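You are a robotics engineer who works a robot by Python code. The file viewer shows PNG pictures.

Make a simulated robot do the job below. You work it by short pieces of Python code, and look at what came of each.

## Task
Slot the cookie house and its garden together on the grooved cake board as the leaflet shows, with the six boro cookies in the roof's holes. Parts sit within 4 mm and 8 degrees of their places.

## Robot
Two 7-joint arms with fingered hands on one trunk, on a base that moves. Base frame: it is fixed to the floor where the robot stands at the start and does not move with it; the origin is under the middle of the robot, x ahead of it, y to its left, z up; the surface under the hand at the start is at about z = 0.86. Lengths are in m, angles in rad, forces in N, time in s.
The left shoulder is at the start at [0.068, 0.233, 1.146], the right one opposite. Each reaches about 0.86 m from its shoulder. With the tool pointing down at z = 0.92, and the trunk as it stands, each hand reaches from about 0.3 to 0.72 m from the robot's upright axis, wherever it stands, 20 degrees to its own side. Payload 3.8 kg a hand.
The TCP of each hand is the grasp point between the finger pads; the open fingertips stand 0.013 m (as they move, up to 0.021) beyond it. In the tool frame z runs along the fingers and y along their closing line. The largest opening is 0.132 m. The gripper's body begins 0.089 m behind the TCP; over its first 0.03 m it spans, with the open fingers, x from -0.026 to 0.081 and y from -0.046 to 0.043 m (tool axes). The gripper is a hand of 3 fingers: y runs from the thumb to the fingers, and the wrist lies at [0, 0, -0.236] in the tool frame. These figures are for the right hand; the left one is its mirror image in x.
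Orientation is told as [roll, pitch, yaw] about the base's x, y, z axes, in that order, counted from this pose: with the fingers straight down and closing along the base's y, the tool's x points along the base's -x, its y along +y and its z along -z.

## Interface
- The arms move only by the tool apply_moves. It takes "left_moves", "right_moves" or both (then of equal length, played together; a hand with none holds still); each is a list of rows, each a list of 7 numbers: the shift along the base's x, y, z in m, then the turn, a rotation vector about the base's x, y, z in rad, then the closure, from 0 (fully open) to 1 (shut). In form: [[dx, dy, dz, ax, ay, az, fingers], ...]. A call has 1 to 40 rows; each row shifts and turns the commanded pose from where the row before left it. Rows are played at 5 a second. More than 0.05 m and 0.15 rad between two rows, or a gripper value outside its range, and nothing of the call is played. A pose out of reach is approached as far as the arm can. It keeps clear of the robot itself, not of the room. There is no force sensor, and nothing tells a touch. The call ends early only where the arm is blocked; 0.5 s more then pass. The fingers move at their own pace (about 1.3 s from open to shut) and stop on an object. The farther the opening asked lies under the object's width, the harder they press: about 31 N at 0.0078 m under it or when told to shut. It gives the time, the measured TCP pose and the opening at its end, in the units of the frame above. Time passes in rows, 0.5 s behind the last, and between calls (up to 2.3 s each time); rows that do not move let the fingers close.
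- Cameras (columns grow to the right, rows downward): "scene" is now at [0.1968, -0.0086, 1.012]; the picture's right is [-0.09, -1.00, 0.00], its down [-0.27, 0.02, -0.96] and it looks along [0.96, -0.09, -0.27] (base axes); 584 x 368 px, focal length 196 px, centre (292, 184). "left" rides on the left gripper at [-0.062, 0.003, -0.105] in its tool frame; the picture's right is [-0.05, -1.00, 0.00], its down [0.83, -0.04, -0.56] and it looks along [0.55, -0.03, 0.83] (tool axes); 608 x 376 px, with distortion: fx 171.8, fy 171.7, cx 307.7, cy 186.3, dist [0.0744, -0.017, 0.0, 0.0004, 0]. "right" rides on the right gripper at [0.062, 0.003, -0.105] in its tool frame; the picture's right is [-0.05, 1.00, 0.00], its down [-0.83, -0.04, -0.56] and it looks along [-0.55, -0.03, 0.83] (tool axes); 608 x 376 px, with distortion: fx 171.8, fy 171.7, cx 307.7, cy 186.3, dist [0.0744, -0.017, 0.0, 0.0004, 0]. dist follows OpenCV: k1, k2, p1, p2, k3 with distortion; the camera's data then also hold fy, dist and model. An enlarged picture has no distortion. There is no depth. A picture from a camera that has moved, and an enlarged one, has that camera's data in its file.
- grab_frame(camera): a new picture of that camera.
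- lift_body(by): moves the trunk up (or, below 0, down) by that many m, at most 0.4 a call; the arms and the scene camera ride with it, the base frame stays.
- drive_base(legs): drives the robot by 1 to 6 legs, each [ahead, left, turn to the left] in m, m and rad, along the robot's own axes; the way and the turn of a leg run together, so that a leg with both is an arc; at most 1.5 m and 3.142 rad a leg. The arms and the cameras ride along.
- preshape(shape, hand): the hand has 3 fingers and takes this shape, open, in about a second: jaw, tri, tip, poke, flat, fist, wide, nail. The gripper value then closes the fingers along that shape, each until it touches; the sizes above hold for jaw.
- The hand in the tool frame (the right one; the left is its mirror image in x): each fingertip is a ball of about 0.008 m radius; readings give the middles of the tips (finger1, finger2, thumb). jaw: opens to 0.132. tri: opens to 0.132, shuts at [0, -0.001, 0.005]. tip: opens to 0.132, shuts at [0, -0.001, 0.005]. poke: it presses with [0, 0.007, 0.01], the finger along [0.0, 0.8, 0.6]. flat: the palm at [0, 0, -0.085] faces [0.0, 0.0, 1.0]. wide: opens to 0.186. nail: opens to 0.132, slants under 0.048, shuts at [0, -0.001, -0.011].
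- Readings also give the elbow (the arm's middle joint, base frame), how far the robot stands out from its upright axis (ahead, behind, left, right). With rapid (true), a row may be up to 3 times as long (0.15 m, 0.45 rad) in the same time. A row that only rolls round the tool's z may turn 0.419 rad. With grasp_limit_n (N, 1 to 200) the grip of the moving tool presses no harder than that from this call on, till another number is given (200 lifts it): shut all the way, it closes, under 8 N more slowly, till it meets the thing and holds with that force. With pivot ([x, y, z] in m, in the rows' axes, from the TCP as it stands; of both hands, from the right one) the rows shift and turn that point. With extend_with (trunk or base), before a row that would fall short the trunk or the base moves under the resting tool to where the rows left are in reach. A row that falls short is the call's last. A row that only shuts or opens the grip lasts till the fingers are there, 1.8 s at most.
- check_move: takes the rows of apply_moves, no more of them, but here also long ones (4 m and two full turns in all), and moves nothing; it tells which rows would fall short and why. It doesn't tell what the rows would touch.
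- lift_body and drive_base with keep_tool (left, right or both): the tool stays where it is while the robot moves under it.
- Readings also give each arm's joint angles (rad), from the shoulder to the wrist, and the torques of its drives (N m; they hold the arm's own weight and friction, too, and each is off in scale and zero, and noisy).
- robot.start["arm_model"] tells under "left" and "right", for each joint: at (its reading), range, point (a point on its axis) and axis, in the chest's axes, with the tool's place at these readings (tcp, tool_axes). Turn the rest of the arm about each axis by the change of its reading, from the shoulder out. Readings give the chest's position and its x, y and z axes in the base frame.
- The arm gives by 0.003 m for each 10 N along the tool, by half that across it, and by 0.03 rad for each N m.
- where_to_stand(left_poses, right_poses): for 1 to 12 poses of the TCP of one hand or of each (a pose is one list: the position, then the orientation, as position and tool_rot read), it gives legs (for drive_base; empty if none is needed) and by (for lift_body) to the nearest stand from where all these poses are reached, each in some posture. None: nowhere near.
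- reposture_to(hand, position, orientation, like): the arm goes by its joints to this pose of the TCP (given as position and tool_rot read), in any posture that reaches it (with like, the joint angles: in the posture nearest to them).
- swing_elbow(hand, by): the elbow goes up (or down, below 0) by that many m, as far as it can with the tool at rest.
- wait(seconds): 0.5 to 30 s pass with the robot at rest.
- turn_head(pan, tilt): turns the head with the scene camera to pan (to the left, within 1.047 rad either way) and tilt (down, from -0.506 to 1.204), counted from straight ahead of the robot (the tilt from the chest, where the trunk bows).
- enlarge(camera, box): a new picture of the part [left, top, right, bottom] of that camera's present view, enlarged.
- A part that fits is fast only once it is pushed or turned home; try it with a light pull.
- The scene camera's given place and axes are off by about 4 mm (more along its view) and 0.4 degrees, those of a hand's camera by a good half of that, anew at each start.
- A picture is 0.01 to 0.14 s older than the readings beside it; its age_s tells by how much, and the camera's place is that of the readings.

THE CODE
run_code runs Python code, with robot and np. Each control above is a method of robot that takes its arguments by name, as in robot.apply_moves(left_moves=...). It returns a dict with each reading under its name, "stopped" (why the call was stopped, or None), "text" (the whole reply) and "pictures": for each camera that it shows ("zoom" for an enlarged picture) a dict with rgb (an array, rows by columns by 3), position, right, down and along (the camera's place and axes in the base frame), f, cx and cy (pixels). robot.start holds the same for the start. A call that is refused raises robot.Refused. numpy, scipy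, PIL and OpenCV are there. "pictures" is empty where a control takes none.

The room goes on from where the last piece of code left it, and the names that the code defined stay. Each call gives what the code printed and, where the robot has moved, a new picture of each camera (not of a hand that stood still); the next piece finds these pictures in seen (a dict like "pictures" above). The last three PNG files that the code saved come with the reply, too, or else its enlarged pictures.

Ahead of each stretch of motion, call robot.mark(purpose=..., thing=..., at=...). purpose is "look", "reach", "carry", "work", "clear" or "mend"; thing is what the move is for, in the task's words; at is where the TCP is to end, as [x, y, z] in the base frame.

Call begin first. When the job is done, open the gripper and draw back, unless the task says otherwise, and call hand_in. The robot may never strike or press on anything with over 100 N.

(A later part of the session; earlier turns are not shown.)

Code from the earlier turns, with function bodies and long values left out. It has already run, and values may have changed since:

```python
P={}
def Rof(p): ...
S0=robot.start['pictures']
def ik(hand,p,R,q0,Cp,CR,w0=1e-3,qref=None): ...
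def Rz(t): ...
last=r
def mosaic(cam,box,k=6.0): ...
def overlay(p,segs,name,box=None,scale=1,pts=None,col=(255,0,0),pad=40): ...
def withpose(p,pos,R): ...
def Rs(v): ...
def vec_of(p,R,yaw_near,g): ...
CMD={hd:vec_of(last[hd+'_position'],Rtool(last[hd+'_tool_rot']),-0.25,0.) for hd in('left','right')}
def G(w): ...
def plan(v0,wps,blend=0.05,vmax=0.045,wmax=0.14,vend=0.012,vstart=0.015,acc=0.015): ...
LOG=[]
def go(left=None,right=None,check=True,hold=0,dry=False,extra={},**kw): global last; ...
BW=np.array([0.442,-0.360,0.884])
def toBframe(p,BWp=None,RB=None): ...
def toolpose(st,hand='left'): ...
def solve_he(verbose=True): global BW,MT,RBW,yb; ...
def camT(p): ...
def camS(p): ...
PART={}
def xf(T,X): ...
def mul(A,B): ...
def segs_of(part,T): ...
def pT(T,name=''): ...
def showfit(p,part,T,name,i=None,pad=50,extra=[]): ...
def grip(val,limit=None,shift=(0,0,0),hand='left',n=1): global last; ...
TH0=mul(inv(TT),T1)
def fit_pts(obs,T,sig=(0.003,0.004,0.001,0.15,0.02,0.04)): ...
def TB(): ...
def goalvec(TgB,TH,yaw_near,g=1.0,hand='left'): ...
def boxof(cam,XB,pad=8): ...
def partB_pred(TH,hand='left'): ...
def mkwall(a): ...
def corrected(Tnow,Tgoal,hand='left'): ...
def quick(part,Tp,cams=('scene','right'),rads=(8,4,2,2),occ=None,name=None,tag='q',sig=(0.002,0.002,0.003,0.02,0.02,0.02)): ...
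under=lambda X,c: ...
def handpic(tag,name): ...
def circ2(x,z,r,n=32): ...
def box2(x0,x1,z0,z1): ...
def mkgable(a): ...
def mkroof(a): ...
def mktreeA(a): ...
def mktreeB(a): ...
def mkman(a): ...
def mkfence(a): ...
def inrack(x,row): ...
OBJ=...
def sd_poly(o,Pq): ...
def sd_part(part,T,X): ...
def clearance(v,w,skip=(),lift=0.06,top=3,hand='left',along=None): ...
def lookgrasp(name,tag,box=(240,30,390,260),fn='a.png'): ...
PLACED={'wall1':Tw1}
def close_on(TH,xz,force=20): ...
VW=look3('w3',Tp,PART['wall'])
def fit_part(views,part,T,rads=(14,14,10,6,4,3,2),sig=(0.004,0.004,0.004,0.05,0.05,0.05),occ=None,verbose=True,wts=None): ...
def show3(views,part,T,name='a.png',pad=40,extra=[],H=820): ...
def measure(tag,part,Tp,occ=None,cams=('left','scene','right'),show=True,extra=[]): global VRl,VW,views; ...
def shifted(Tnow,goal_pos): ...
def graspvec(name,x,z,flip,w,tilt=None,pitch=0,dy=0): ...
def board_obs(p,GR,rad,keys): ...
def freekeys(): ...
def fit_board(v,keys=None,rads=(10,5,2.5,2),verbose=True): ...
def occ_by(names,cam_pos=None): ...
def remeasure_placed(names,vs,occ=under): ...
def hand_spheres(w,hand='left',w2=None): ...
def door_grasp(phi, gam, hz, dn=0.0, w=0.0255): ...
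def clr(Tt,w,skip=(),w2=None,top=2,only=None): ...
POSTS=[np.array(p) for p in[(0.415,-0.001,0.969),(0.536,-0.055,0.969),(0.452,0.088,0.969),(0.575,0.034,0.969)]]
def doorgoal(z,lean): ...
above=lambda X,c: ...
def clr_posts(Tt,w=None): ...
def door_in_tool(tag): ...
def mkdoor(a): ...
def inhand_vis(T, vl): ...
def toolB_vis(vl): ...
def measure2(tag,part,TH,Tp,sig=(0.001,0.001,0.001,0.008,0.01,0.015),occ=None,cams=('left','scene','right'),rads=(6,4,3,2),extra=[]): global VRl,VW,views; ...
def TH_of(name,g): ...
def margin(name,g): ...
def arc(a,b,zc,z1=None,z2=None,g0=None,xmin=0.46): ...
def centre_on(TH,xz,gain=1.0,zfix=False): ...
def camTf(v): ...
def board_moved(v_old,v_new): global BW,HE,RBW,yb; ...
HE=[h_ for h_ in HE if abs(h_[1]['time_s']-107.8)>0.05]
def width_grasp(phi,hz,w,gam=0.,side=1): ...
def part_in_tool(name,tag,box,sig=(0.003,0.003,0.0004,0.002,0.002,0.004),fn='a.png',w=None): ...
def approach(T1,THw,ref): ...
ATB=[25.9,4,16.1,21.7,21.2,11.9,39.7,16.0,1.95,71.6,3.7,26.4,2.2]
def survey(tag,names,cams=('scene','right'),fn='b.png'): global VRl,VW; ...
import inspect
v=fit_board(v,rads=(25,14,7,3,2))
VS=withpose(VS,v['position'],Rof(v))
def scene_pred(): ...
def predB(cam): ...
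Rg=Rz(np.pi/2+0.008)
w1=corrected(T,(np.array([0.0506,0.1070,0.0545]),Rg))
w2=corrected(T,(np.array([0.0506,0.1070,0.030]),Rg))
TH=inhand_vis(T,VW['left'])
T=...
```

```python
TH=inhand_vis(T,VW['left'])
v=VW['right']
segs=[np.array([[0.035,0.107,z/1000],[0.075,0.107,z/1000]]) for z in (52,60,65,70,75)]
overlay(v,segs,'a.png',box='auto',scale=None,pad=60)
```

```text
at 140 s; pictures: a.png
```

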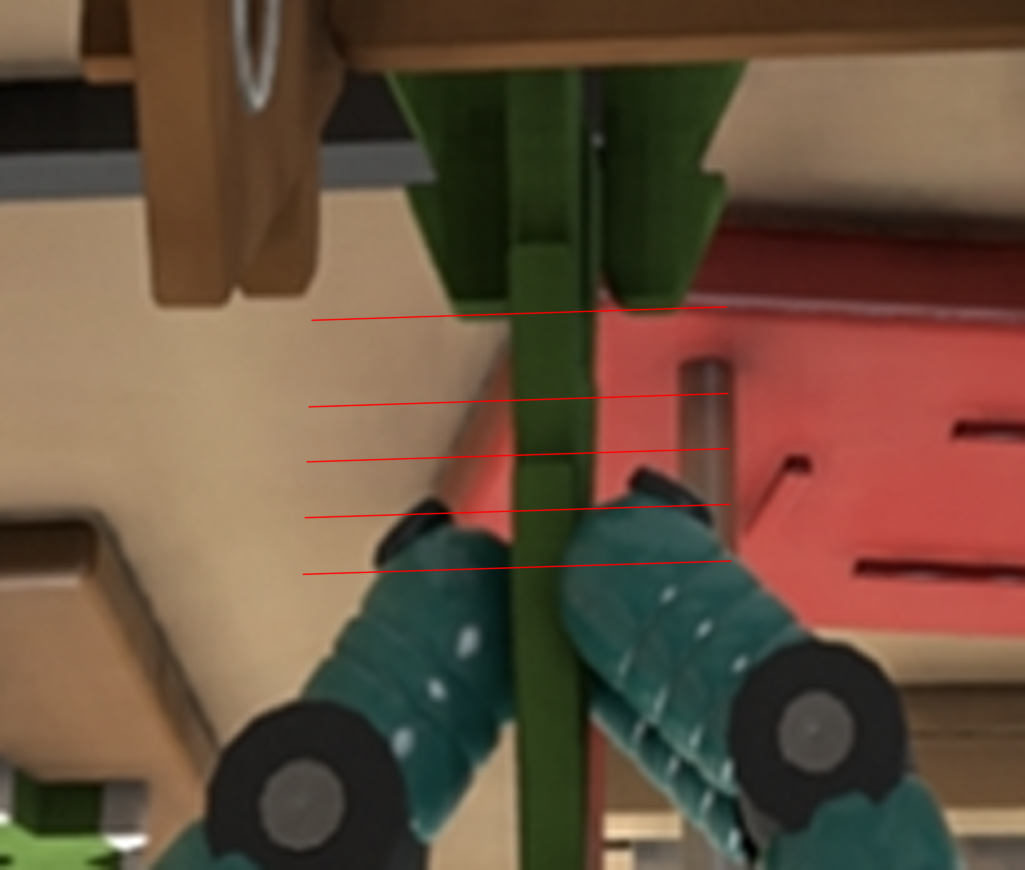

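```python
w1=shifted(T,[0.0508,0.1071,0.0275]);w2=shifted(T,[0.0508,0.1071,0.0152])
go(left=[w1,w2],blend=0.001,vstart=0.003,vmax=0.006,vend=0.003,acc=0.002)
T=measure2('t26',PART['treeB'],TH,(np.array([0.0506,0.1070,0.015]),Rg),rads=(8,5,3,2),extra=segs_of(PART['treeA'],PLACED['treeA2']))
```

```text
4 rows; t 141.5 stopped None
left meas [ 0.5094 -0.261   0.9559  0.0231  0.0678  1.4535  0.0029] err mm/mrad [ 0.1  2.6 -0.1 -2.3 -0.5 -0.9] q [1.995, 0.778, -1.382, 1.634, -1.321, 1.552, 1.417]
board fit: med 0.098 inl 336 / 372
left cam shift mm [ 0.04 -1.27 -0.31]
board fit: med 0.063 inl 569 / 574
scene cam shift mm [-0.23 -0.87 -0.18]
board fit: med 0.043 inl 271 / 271
right cam shift mm [-0.35 -1.46  1.38]
by hand pos mm [ 50.9  109.06  15.43] rpy mrad [  -2.3    3.7 1583.8]
part fit n [150, 115, 16] med [np.float64(0.24), np.float64(0.34), np.float64(0.56)] sd [0.08 0.09 0.09 1.78 3.81 3.77]
ALL pos mm [ 50.91 107.55  15.55] rpy mrad [  -2.7    4.4 1583.7]
at 142 s; pictures: scene, left, a.png
```

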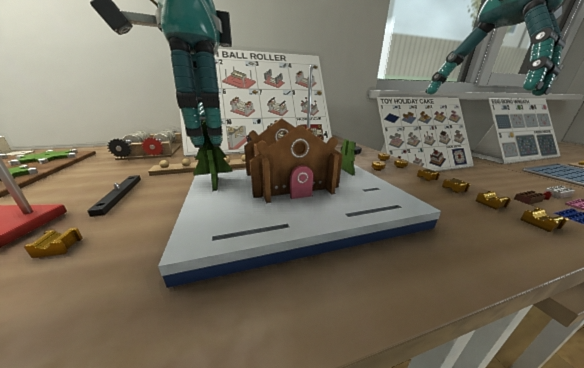

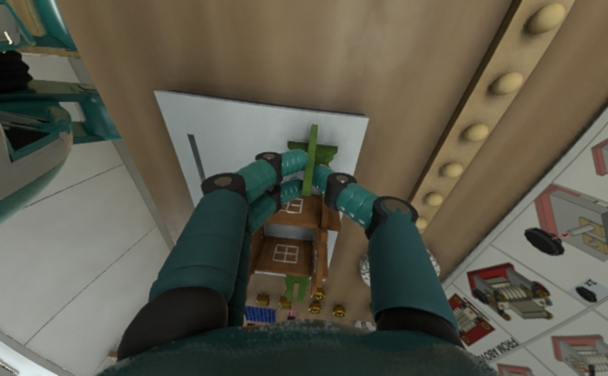

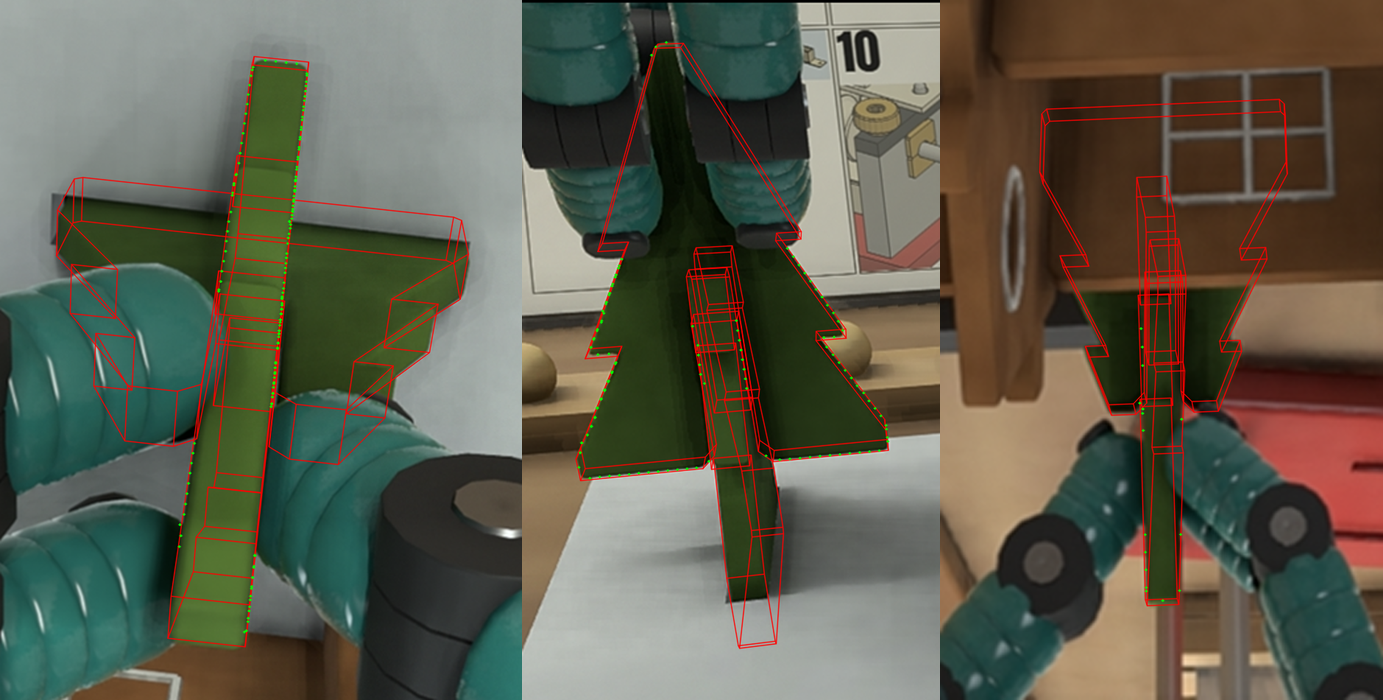

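```python
robot.mark(purpose='clear',thing='tree half with the slot at the bottom (left tree)',at=[0.509,-0.263,0.956])
grip(G(0.014),n=1)
T=measure('t27',PART['treeB'],(np.array([0.0506,0.1070,0.0]),Rg),cams=('scene','right'))
```

```text
t 142.7 stopped None
left meas [ 0.5094 -0.261   0.956   0.0231  0.0678  1.4535  0.0134] err mm/mrad [ 0.1  2.6  0.  -2.3 -0.5 -0.9] q [1.995, 0.778, -1.382, 1.634, -1.321, 1.552, 1.415]
[[-0.0122, 0.015, 0.005], [0.012, 0.0144, 0.0045], [0.0005, -0.0161, 0.0043]]
board fit: med 0.059 inl 575 / 577
scene cam shift mm [-0.24 -0.8  -0.2 ]
board fit: med 0.04 inl 273 / 273
right cam shift mm [-0.46 -1.33  1.46]
part fit n [130, 21] med [np.float64(0.17), np.float64(0.2)] sd [ 0.1   0.49  0.15  8.86  2.87 11.65]
others pos mm [ 50.12 107.06   0.19] rpy mrad [   1.8    0.9 1566. ]
part fit n [130, 21] med [np.float64(0.16), np.float64(0.19)] sd [ 0.1   0.49  0.15  8.86  2.87 11.58]
ALL pos mm [ 50.11 107.05   0.19] rpy mrad [   1.9    1.  1565.7]
at 143 s; pictures: scene, left, a.png
```

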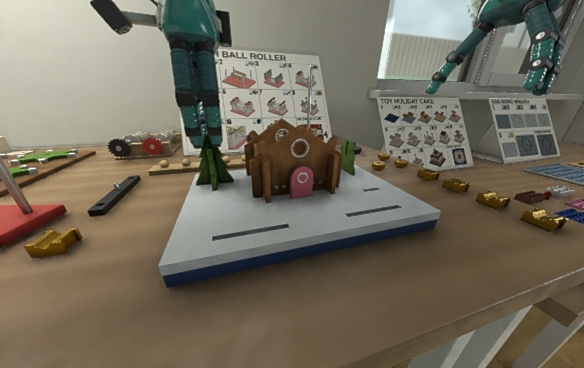

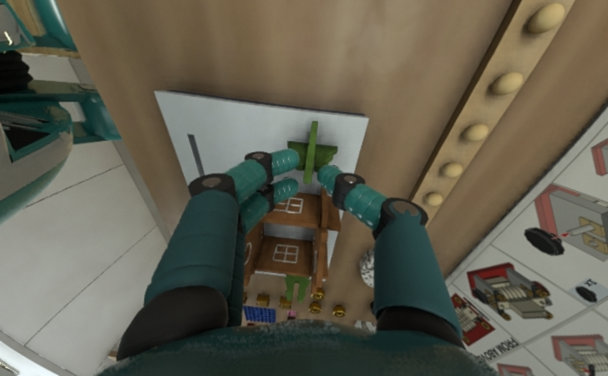

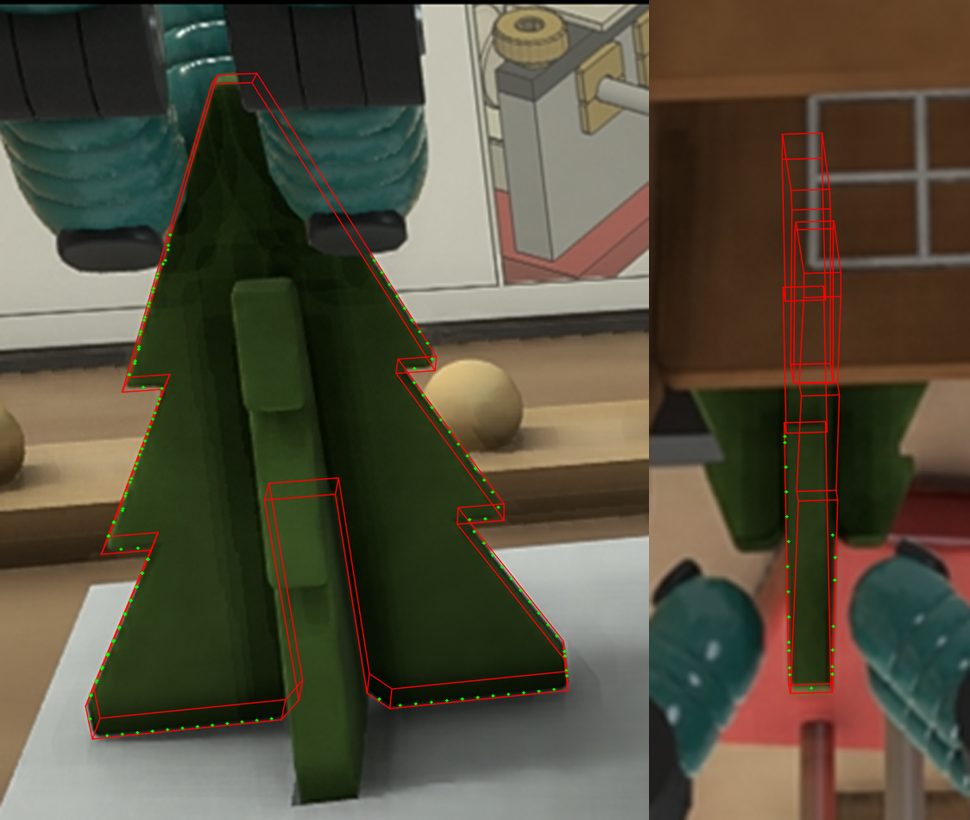

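```python
PLACED['treeB2']=T
for c,s in LOG[-14:]: print(s['time_s'],c['left'].round(4),s['left_width'],s['left_joint angles'])
print({n:(k,T_[0].round(4)) for n,(k,T_) in OBJ.items()})
pT(TH,'TH');pT(TH0,'TH0')
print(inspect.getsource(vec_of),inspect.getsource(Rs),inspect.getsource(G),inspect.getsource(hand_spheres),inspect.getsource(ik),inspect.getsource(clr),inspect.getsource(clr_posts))
```

```text
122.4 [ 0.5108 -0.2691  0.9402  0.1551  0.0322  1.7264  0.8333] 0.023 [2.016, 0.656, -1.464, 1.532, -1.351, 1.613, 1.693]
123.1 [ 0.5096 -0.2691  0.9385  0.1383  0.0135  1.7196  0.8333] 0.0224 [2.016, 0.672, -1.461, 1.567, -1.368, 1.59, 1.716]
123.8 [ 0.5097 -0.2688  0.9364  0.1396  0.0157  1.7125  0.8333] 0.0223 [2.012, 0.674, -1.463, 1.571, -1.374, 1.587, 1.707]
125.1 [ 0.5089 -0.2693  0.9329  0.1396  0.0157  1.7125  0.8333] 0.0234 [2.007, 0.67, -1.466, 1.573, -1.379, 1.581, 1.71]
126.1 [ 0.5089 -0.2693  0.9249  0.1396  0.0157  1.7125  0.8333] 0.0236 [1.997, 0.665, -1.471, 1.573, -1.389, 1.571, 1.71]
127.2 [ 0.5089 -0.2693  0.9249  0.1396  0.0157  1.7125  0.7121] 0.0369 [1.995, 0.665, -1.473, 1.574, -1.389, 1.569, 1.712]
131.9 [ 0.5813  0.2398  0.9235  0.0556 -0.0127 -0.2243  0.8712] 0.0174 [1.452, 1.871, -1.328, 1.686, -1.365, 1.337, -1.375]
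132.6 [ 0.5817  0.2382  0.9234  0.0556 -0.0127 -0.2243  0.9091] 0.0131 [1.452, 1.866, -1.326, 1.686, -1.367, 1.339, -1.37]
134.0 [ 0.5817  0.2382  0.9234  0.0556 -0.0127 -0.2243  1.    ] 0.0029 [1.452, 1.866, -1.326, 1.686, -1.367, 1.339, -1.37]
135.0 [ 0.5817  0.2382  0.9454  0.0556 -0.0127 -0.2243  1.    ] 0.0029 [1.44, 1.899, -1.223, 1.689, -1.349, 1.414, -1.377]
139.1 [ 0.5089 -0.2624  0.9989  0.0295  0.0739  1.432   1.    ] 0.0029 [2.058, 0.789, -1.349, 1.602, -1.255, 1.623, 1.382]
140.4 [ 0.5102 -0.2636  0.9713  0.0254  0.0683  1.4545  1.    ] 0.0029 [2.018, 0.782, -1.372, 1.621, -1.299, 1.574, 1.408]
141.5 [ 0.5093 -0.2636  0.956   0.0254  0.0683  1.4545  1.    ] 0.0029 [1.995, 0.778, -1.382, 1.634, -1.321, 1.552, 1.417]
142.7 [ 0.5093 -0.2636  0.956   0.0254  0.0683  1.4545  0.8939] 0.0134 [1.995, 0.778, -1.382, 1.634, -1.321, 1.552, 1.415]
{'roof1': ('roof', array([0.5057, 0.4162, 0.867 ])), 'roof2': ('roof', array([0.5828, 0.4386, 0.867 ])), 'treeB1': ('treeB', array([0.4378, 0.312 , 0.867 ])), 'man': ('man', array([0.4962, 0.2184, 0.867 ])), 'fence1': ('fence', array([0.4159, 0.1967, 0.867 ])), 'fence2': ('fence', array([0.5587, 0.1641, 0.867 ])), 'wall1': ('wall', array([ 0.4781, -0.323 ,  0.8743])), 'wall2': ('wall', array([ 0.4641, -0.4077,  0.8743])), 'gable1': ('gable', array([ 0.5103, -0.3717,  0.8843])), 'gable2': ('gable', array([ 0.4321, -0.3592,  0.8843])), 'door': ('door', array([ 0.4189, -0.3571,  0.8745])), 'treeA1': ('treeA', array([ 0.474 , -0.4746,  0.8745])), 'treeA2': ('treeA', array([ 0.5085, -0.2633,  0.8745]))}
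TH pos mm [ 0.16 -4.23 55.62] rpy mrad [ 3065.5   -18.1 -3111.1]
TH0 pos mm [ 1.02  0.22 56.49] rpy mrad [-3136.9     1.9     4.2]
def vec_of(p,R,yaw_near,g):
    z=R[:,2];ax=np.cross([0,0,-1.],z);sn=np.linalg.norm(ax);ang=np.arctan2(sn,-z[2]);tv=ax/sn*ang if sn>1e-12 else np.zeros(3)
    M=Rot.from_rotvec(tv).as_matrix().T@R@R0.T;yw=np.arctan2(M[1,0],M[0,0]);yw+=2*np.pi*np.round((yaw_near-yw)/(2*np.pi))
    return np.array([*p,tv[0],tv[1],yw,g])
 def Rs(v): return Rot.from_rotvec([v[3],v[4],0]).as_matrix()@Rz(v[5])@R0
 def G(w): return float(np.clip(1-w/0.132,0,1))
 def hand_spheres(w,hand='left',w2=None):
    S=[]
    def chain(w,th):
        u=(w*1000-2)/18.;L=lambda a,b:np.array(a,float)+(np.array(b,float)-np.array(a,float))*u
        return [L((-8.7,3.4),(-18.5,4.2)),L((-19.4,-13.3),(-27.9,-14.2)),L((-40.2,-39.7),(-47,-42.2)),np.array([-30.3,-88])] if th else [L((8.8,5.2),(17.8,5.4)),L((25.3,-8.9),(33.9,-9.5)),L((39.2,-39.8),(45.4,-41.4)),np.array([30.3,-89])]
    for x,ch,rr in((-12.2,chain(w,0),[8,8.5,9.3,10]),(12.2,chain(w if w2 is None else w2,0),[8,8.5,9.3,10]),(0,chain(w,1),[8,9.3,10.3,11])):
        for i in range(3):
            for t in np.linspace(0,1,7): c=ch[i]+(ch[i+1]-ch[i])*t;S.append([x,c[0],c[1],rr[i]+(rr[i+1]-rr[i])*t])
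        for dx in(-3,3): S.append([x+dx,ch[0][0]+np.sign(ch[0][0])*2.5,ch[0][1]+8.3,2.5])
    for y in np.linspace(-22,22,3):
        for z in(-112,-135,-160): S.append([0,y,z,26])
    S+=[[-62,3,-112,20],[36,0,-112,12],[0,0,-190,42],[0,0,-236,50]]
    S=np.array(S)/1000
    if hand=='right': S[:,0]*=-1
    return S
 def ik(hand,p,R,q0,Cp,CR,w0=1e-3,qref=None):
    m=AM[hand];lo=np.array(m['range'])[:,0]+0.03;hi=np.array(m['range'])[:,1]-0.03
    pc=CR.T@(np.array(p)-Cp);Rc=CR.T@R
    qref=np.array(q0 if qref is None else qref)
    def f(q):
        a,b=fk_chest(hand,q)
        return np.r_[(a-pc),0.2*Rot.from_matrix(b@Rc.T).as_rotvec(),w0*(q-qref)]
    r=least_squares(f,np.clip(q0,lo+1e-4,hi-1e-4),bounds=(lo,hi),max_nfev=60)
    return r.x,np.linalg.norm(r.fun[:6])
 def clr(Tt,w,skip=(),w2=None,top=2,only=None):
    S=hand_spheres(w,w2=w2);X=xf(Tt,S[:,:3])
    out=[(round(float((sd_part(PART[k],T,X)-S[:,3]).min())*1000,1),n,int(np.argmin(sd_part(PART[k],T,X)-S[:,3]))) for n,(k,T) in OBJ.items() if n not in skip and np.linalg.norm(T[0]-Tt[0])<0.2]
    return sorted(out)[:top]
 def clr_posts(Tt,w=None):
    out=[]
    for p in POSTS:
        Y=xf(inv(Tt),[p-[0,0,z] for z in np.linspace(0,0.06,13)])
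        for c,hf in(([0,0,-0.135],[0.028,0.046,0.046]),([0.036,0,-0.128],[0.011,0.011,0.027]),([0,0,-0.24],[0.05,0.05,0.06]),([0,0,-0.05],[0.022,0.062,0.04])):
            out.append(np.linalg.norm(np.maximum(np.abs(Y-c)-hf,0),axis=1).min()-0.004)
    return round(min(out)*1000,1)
at 143 s; pictures: none, as the robot has not moved
```

```python
OBJ['treeB2']=('treeB',mul(TB(),PLACED['treeB2']))
g=graspvec('treeB1',0,52,0,0.020,tilt=0.068);print(g,clearance(g,0.020,skip=('treeB1',)))
wps=arc(CMD['left'],g,1.02,z1=0.995,z2=0.975,g0=G(0.020))
D,Tt=plan(CMD['left'],wps,blend=0.04);print(POSTS,min(clr_posts((d[:3],Rs(d))) for d in D[::10]))
print(np.array(wps).round(3))
robot.mark(purpose='reach',thing='tree half with the slot at the bottom (right tree)',at=g[:3].tolist())
r=go(left=wps,blend=0.04,vend=0.008)
if r: T1=lookgrasp('treeB1','gB1')
```

```text
[ 0.4378  0.312   0.9235  0.0663 -0.0151 -0.2243  0.8485] [(63.3, 'roof1'), (72.6, 'man'), (76.2, 'fence1')]
[array([ 0.415, -0.001,  0.969]), array([ 0.536, -0.055,  0.969]), array([0.452, 0.088, 0.969]), array([0.575, 0.034, 0.969])] 49.7
[[ 0.509 -0.264  0.995  0.025  0.068  1.454  0.848]
 [ 0.491 -0.12   1.02   0.036  0.047  1.035  0.848]
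 [ 0.46   0.151  1.02   0.055  0.008  0.246  0.848]
 [ 0.438  0.312  0.975  0.066 -0.015 -0.224  0.848]
 [ 0.438  0.312  0.924  0.066 -0.015 -0.224  0.848]]
18 rows; t 146.8 stopped None
left meas [ 0.4359  0.3138  0.9219  0.068  -0.0166 -0.225   0.0193] err mm/mrad [-1.9  1.8 -1.6  1.7 -1.5 -0.7] q [1.688, 2.367, -1.681, 2.039, -1.389, 1.251, -1.541]
part fit n [184] med [np.float64(0.14)] sd [0.17 0.04 0.44 0.87 2.85 1.86]
pred pos mm [-2.2  -5.17 54.67] rpy mrad [3071.6   -1.  3141. ]
seen pos mm [-1.95 -5.6  54.85] rpy mrad [3070.2   -1.5 3133.4]
at 147 s; pictures: scene, left, a.png
```

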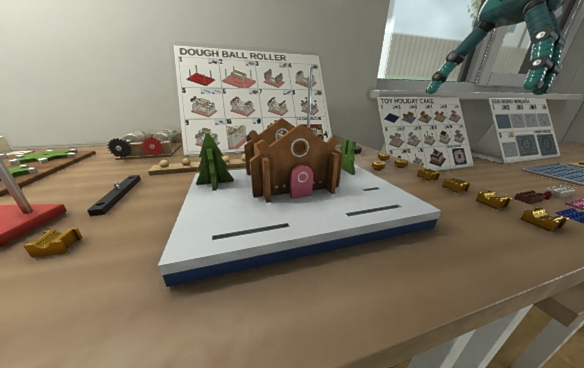

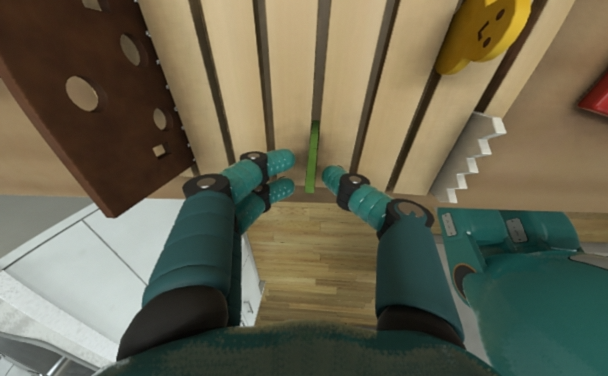

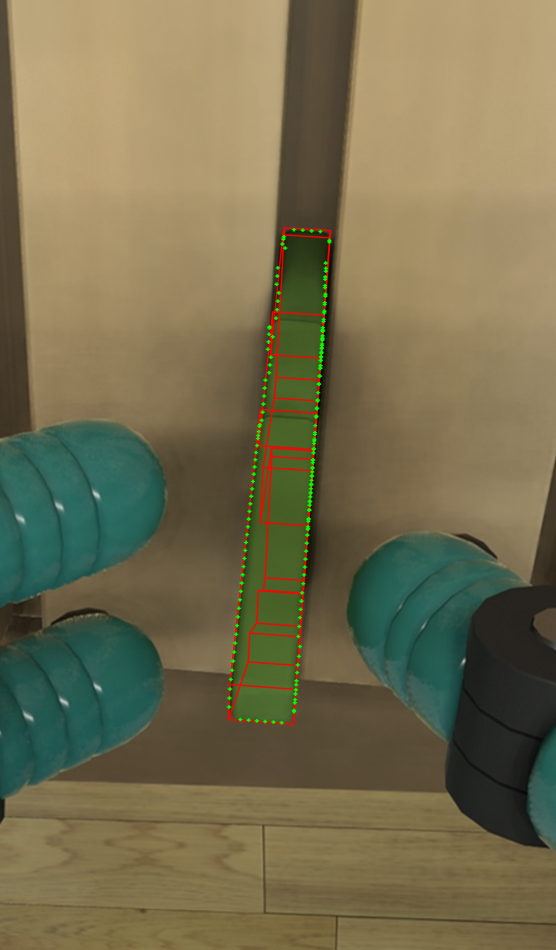

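```python
v=centre_on(T1,(0,52),gain=0.9,zfix=True);v[6]=G(0.013);print(v-CMD['left'])
go(left=[v],vstart=0.004,vend=0.004)
T1=lookgrasp('treeB1','gB1b');print(xf(T1,[[0,0,0.052]])*1000)
```

```text
[ 0.0014 -0.0019  0.0013  0.      0.      0.      0.053 ]
1 rows; t 147.5 stopped None
left meas [ 0.4375  0.3124  0.9243  0.068  -0.0165 -0.224   0.0144] err mm/mrad [-1.7  2.3 -0.5  1.7 -1.4  0.3] q [1.688, 2.363, -1.674, 2.039, -1.388, 1.255, -1.534]
part fit n [109] med [np.float64(0.14)] sd [0.2  0.07 0.63 1.35 4.39 2.74]
pred pos mm [-0.32 -4.33 57.14] rpy mrad [ 3071.6    -1.  -3141.2]
seen pos mm [ 0.32 -4.35 56.82] rpy mrad [3072.3   -0.6 3139.7]
[[ 0.2941 -0.7481  4.9459]]
at 147 s; pictures: scene, left, a.png
```

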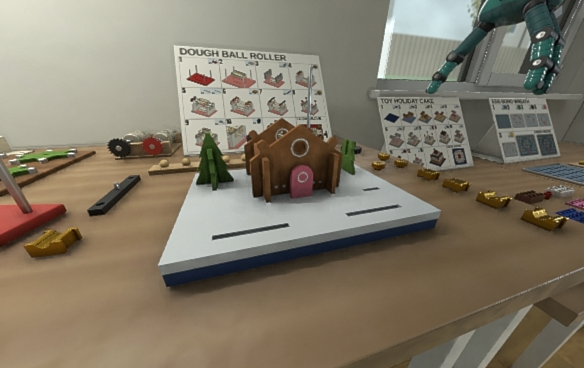

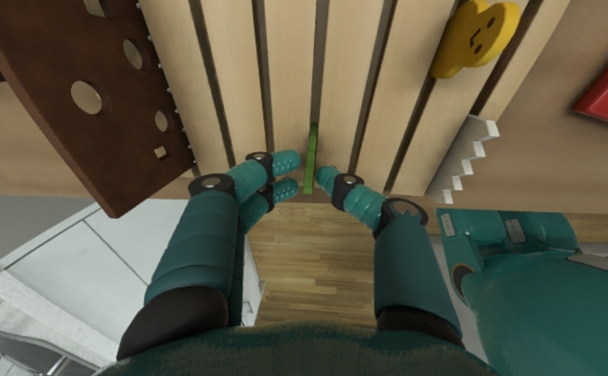

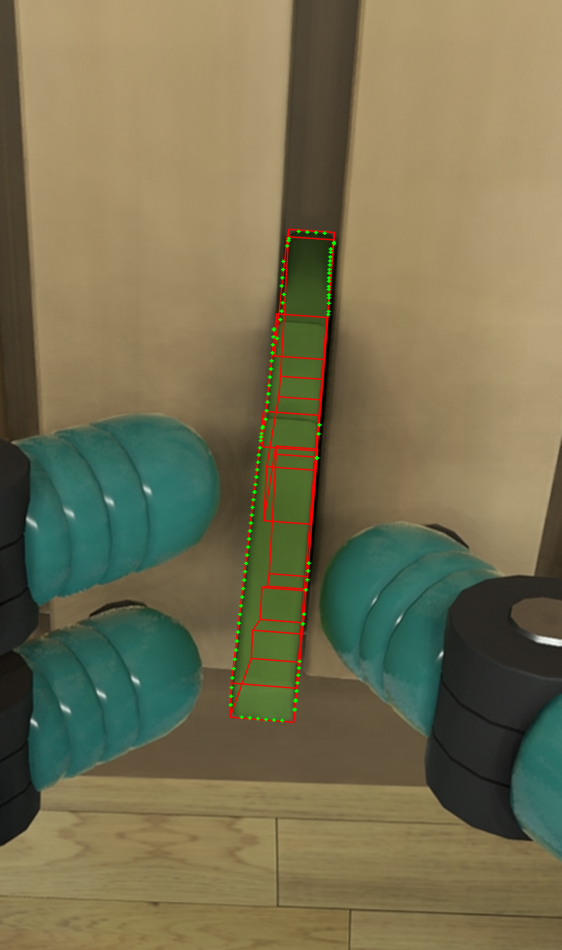

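```python
grip(1.0,8)
robot.mark(purpose='carry',thing='tree half with the slot at the bottom (right tree)',at=[0.474,-0.475,0.956])
v=CMD['left'].copy();v[2]+=0.022
go(left=[v],vstart=0.006,vend=0.01,acc=0.006)
P['hB1']=mosaic('left',[260,90,370,230]);vv=camT(P['hB1'])
TH=fit_part([vv],PART['treeB'],T1,sig=(0.002,0.002,0.001,0.03,0.03,0.03),rads=(10,6,3,2));pT(TH,'in hand');showfit(vv,PART['treeB'],TH,'a.png',0,pad=120)
```

```text
t 148.5 stopped None
left meas [ 0.4375  0.3124  0.9241  0.068  -0.0165 -0.224   0.0032] err mm/mrad [-1.7  2.3 -0.7  1.7 -1.4  0.3] q [1.688, 2.363, -1.674, 2.039, -1.388, 1.255, -1.534]
[[-0.0117, 0.0092, 0.0049], [0.012, 0.0087, 0.0046], [0.0006, -0.0104, 0.0042]]
3 rows; t 149.6 stopped None
left meas [ 0.4398  0.3132  0.9468  0.068  -0.0165 -0.224   0.0026] err mm/mrad [ 0.6  3.1  0.   1.7 -1.4  0.3] q [1.712, 2.382, -1.611, 2.023, -1.358, 1.337, -1.553]
part fit n [94] med [np.float64(0.09)] sd [ 0.32  0.06  1.52  1.88 11.69  3.31]
in hand pos mm [ 1.1  -4.9  57.26] rpy mrad [3047.7   -3.8 3141.4]
at 150 s; pictures: scene, left, a.png
```

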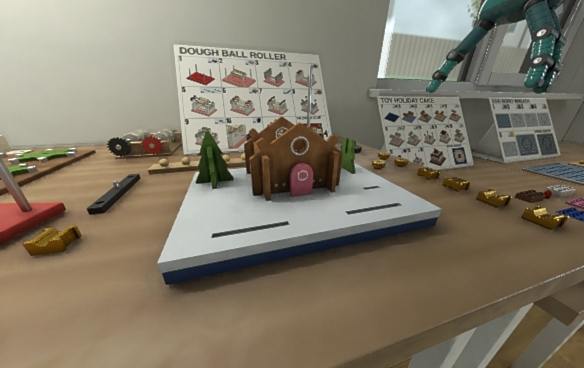

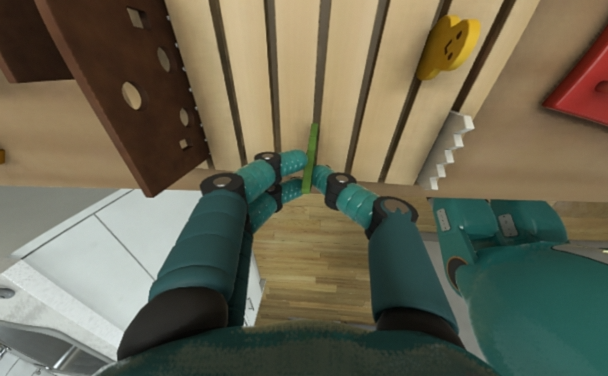

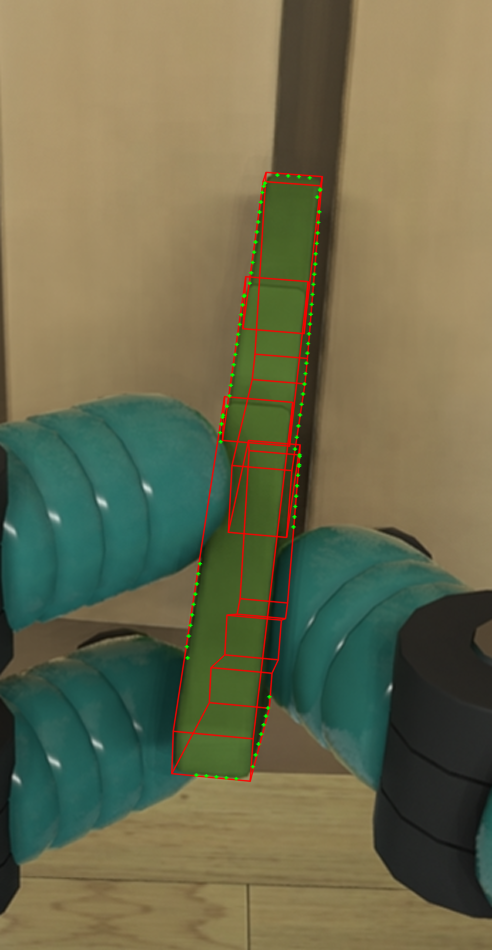

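```python
OBJ.pop('treeB1')
pT(PLACED['treeA1'],'A1')
Rg=Rz(np.pi/2)
Tg=(np.array([0.0502,-0.1071,0.058]),Rg)
g=goalvec(Tg,TH,1.41);g[:3]+=[0.0015,-0.0015,0]
wps=arc(CMD['left'],g,1.055,z1=1.03,z2=1.045)
wps[2][2]=1.06
print(np.array(wps).round(3))
D,Tt=plan(CMD['left'],wps,blend=0.04)
Xb=np.vstack(segs_of(PART['treeB'],TH))
def path_clear(D,Xb,step=8):
    o={}
    for d in D[::step]:
        X=xf((d[:3],Rs(d)),Xb)
        for n,(k,T_) in OBJ.items():
            if np.linalg.norm(T_[0][:2]-d[:2])<0.2: o[n]=min(o.get(n,9),float(sd_part(PART[k],T_,X).min()))
        for i,p in enumerate(POSTS):
            e=np.hypot(np.linalg.norm(X[:,:2]-p[:2],axis=1),np.maximum(X[:,2]-p[2],0)).min()-0.004;o['post']=min(o.get('post',9),float(e))
    return sorted((round(v*1000,1),n) for n,v in o.items())[:6]
print(path_clear(D,Xb))
r=go(left=wps,blend=0.04,vend=0.008)
if r: T=measure2('t31',PART['treeB'],TH,Tg,rads=(12,8,5,3,2),sig=(0.003,0.003,0.003,0.02,0.03,0.03),extra=segs_of(PART['treeA'],PLACED['treeA1']))
```

```text
A1 pos mm [  50.23 -107.09   -9.8 ] rpy mrad [ 3.3 -1.6  3.4]
[[ 0.439  0.31   1.03   0.066 -0.015 -0.224  1.   ]
 [ 0.46   0.114  1.055  0.054  0.012  0.184  1.   ]
 [ 0.466 -0.255  1.06   0.032  0.062  0.953  1.   ]
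 [ 0.476 -0.475  1.045  0.019  0.092  1.41   1.   ]
 [ 0.476 -0.475  1.     0.019  0.092  1.41   1.   ]]
[(7.3, 'treeA1'), (24.7, 'post'), (27.7, 'gable1'), (33.2, 'gable2'), (37.4, 'wall2'), (49.6, 'treeB2')]
23 rows; t 154.6 stopped None
left meas [ 0.4753 -0.4749  0.9986  0.021   0.0898  1.4063  0.0022] err mm/mrad [-0.8  0.4 -1.2  2.3 -2.3 -4.1] q [2.239, 0.017, -1.372, 0.574, -1.248, 1.695, 1.131]
board fit: med 0.064 inl 141 / 141
left cam shift mm [-0.62 -0.02 -0.98]
board fit: med 0.046 inl 576 / 577
scene cam shift mm [-0.18 -0.8  -0.23]
board fit: med 0.046 inl 267 / 267
right cam shift mm [-0.31 -1.28  1.34]
by hand pos mm [  50.32 -107.97   55.86] rpy mrad [  -1.2   -2.1 1565.3]
part fit n [70, 103, 57] med [np.float64(0.26), np.float64(0.2), np.float64(0.14)] sd [0.1  0.08 0.08 2.05 3.21 3.36]
ALL pos mm [  50.65 -107.48   56.56] rpy mrad [  -5.4    1.2 1560.3]
at 155 s; pictures: scene, left, a.png
```

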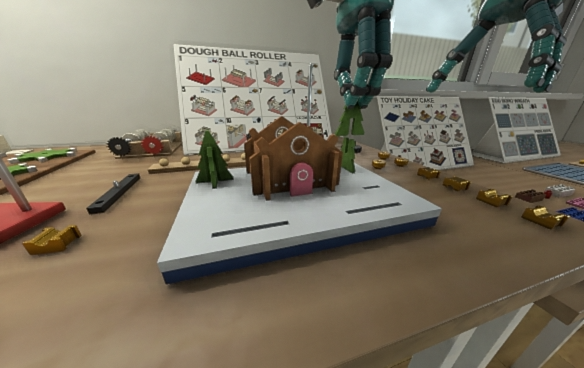

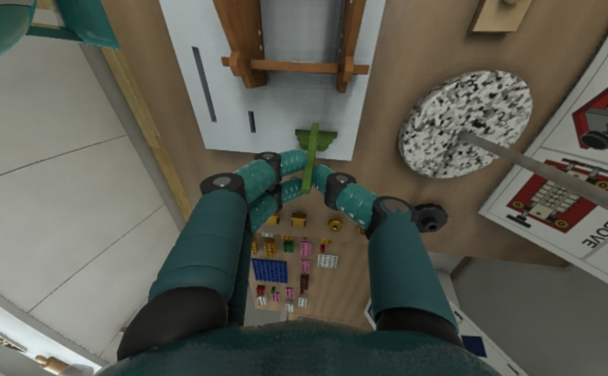

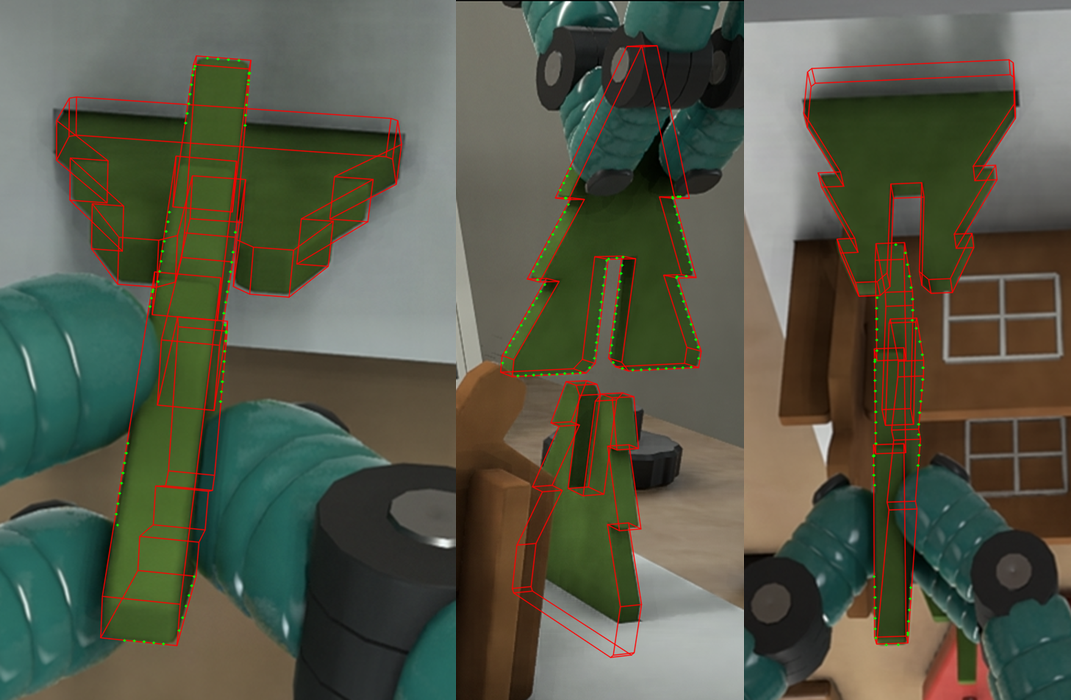

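```python
TH=inhand_vis(T,VW['left'])
w1=corrected(T,(np.array([0.0503,-0.1073,0.0535]),Rg));w2=corrected(T,(np.array([0.0503,-0.1073,0.029]),Rg))
go(left=[w1,w2],blend=0.002,vstart=0.004,vmax=0.008,vend=0.004,acc=0.003)
T=measure2('t32',PART['treeB'],TH,(np.array([0.0503,-0.1073,0.029]),Rg),rads=(8,5,3,2),extra=segs_of(PART['treeA'],PLACED['treeA1']))
```

```text
5 rows; t 155.9 stopped None
left meas [ 0.4752 -0.4743  0.9711  0.0251  0.0983  1.4195  0.0022] err mm/mrad [-0.9  0.9 -1.1  5.3  0.9 -1.4] q [2.196, 0.016, -1.389, 0.599, -1.26, 1.658, 1.154]
board fit: med 0.094 inl 140 / 143
left cam shift mm [-0.03 -0.23 -0.09]
board fit: med 0.052 inl 576 / 577
scene cam shift mm [-0.25 -0.88 -0.13]
board fit: med 0.04 inl 261 / 261
right cam shift mm [-0.47 -1.14  1.24]
by hand pos mm [  50.81 -107.07   30.01] rpy mrad [   2.7   -1.7 1575.3]
part fit n [80, 59, 41] med [np.float64(0.24), np.float64(0.28), np.float64(0.21)] sd [0.14 0.09 0.12 2.27 3.6  3.75]
ALL pos mm [  50.78 -106.78   29.99] rpy mrad [   6.8   -6.7 1560. ]
at 156 s; pictures: scene, left, a.png
```

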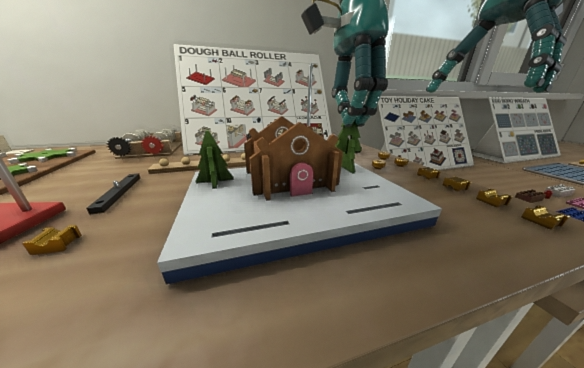

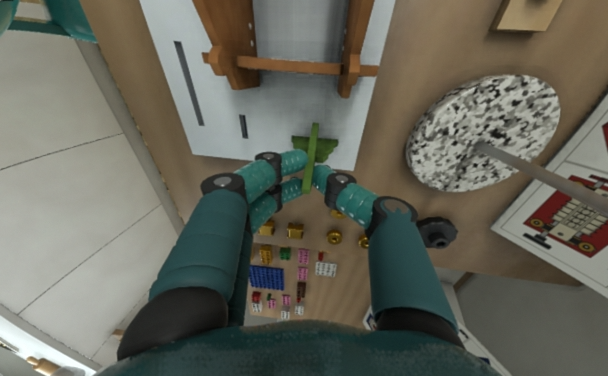

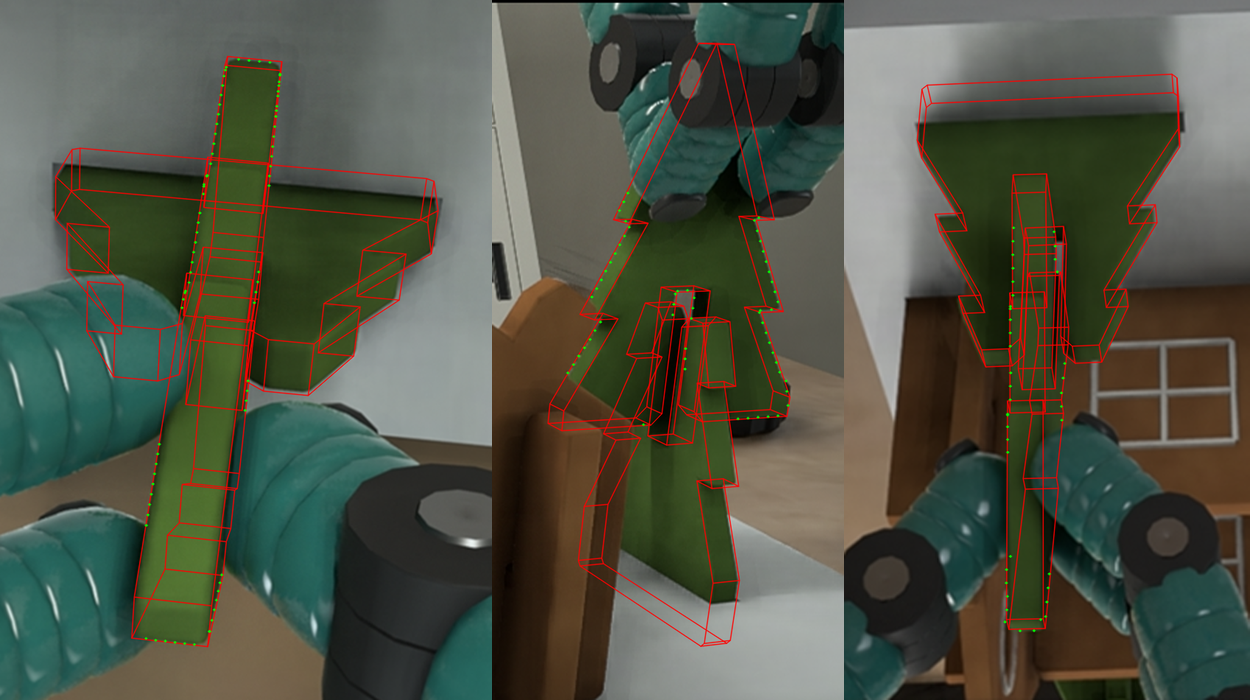

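```python
TH=inhand_vis(T,VW['left'])
w1=shifted(T,[0.0504,-0.1071,0.027]);w2=shifted(T,[0.0504,-0.1071,0.0140])
go(left=[w1,w2],blend=0.001,vstart=0.003,vmax=0.006,vend=0.003,acc=0.002)
T=measure2('t33',PART['treeB'],TH,(np.array([0.0503,-0.1073,0.014]),Rg),rads=(8,5,3,2),extra=segs_of(PART['treeA'],PLACED['treeA1']))
```

```text
4 rows; t 157.1 stopped None
left meas [ 0.4753 -0.474   0.9555  0.0248  0.0964  1.4195  0.0019] err mm/mrad [-0.4  1.4 -0.7  5.  -1.1 -1.4] q [2.169, 0.017, -1.4, 0.623, -1.271, 1.632, 1.164]
board fit: med 0.149 inl 132 / 139
left cam shift mm [-0.39 -0.32  0.15]
board fit: med 0.049 inl 576 / 577
scene cam shift mm [-0.31 -0.84 -0.19]
board fit: med 0.037 inl 260 / 260
right cam shift mm [-0.5  -1.15  1.24]
by hand pos mm [  50.43 -106.99   14.8 ] rpy mrad [   5.8   -4.  1560.3]
part fit n [88, 46, 39] med [np.float64(0.18), np.float64(0.34), np.float64(0.39)] sd [0.15 0.1  0.16 2.42 3.04 3.93]
ALL pos mm [  50.37 -106.98   14.78] rpy mrad [   7.9   -4.7 1554.5]
at 157 s; pictures: scene, left, a.png
```

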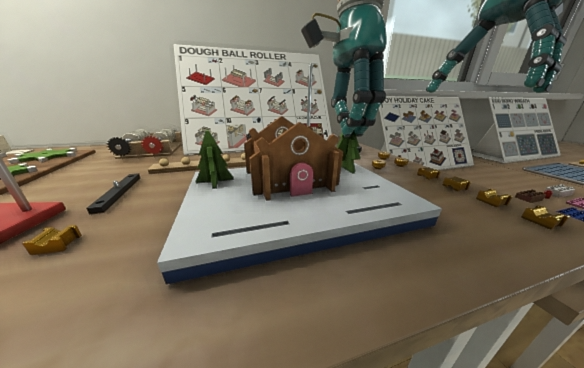

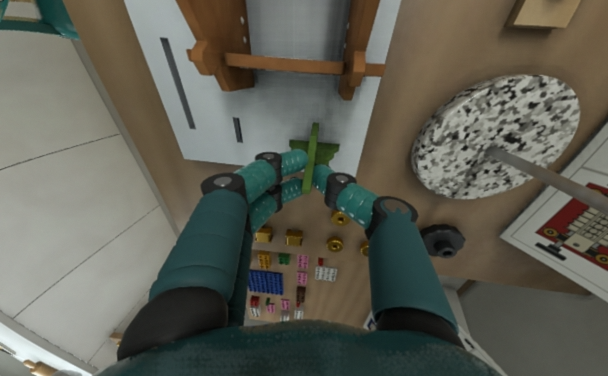

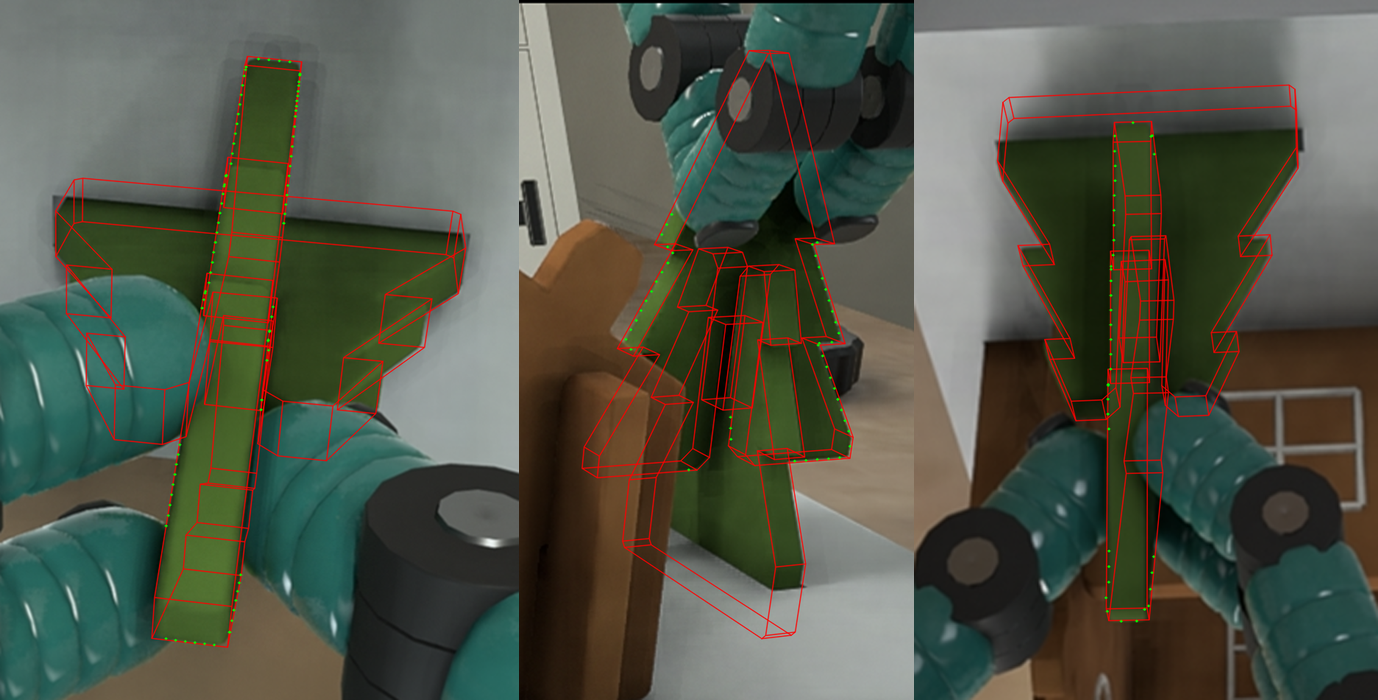

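```python
robot.mark(purpose='clear',thing='tree half with the slot at the bottom (right tree)',at=[0.475,-0.475,0.956])
grip(G(0.014),n=1)
T=measure('t34',PART['treeB'],(np.array([0.0503,-0.1071,0.0]),Rg),cams=('scene','right'))
```

```text
t 158.3 stopped None
left meas [ 0.4752 -0.474   0.9557  0.0251  0.0983  1.4195  0.012 ] err mm/mrad [-0.5  1.4 -0.5  5.3  0.9 -1.4] q [2.169, 0.017, -1.4, 0.623, -1.271, 1.632, 1.164]
[[-0.0122, 0.0149, 0.0065], [0.012, 0.0145, 0.0054], [0.0, -0.0158, 0.0044]]
board fit: med 0.049 inl 569 / 570
scene cam shift mm [-0.31 -0.84 -0.19]
board fit: med 0.037 inl 261 / 262
right cam shift mm [-0.39 -1.39  1.45]
part fit n [56, 51] med [np.float64(0.24), np.float64(0.24)] sd [ 0.25  0.44  0.26  6.67  5.33 17.58]
others pos mm [  49.69 -106.92    0.08] rpy mrad [  -0.7   -1.4 1551. ]
part fit n [56, 51] med [np.float64(0.25), np.float64(0.24)] sd [ 0.24  0.42  0.26  6.39  5.34 16.5 ]
ALL pos mm [  49.7  -106.92    0.08] rpy mrad [  -0.8   -1.4 1550.6]
at 158 s; pictures: scene, left, a.png
```

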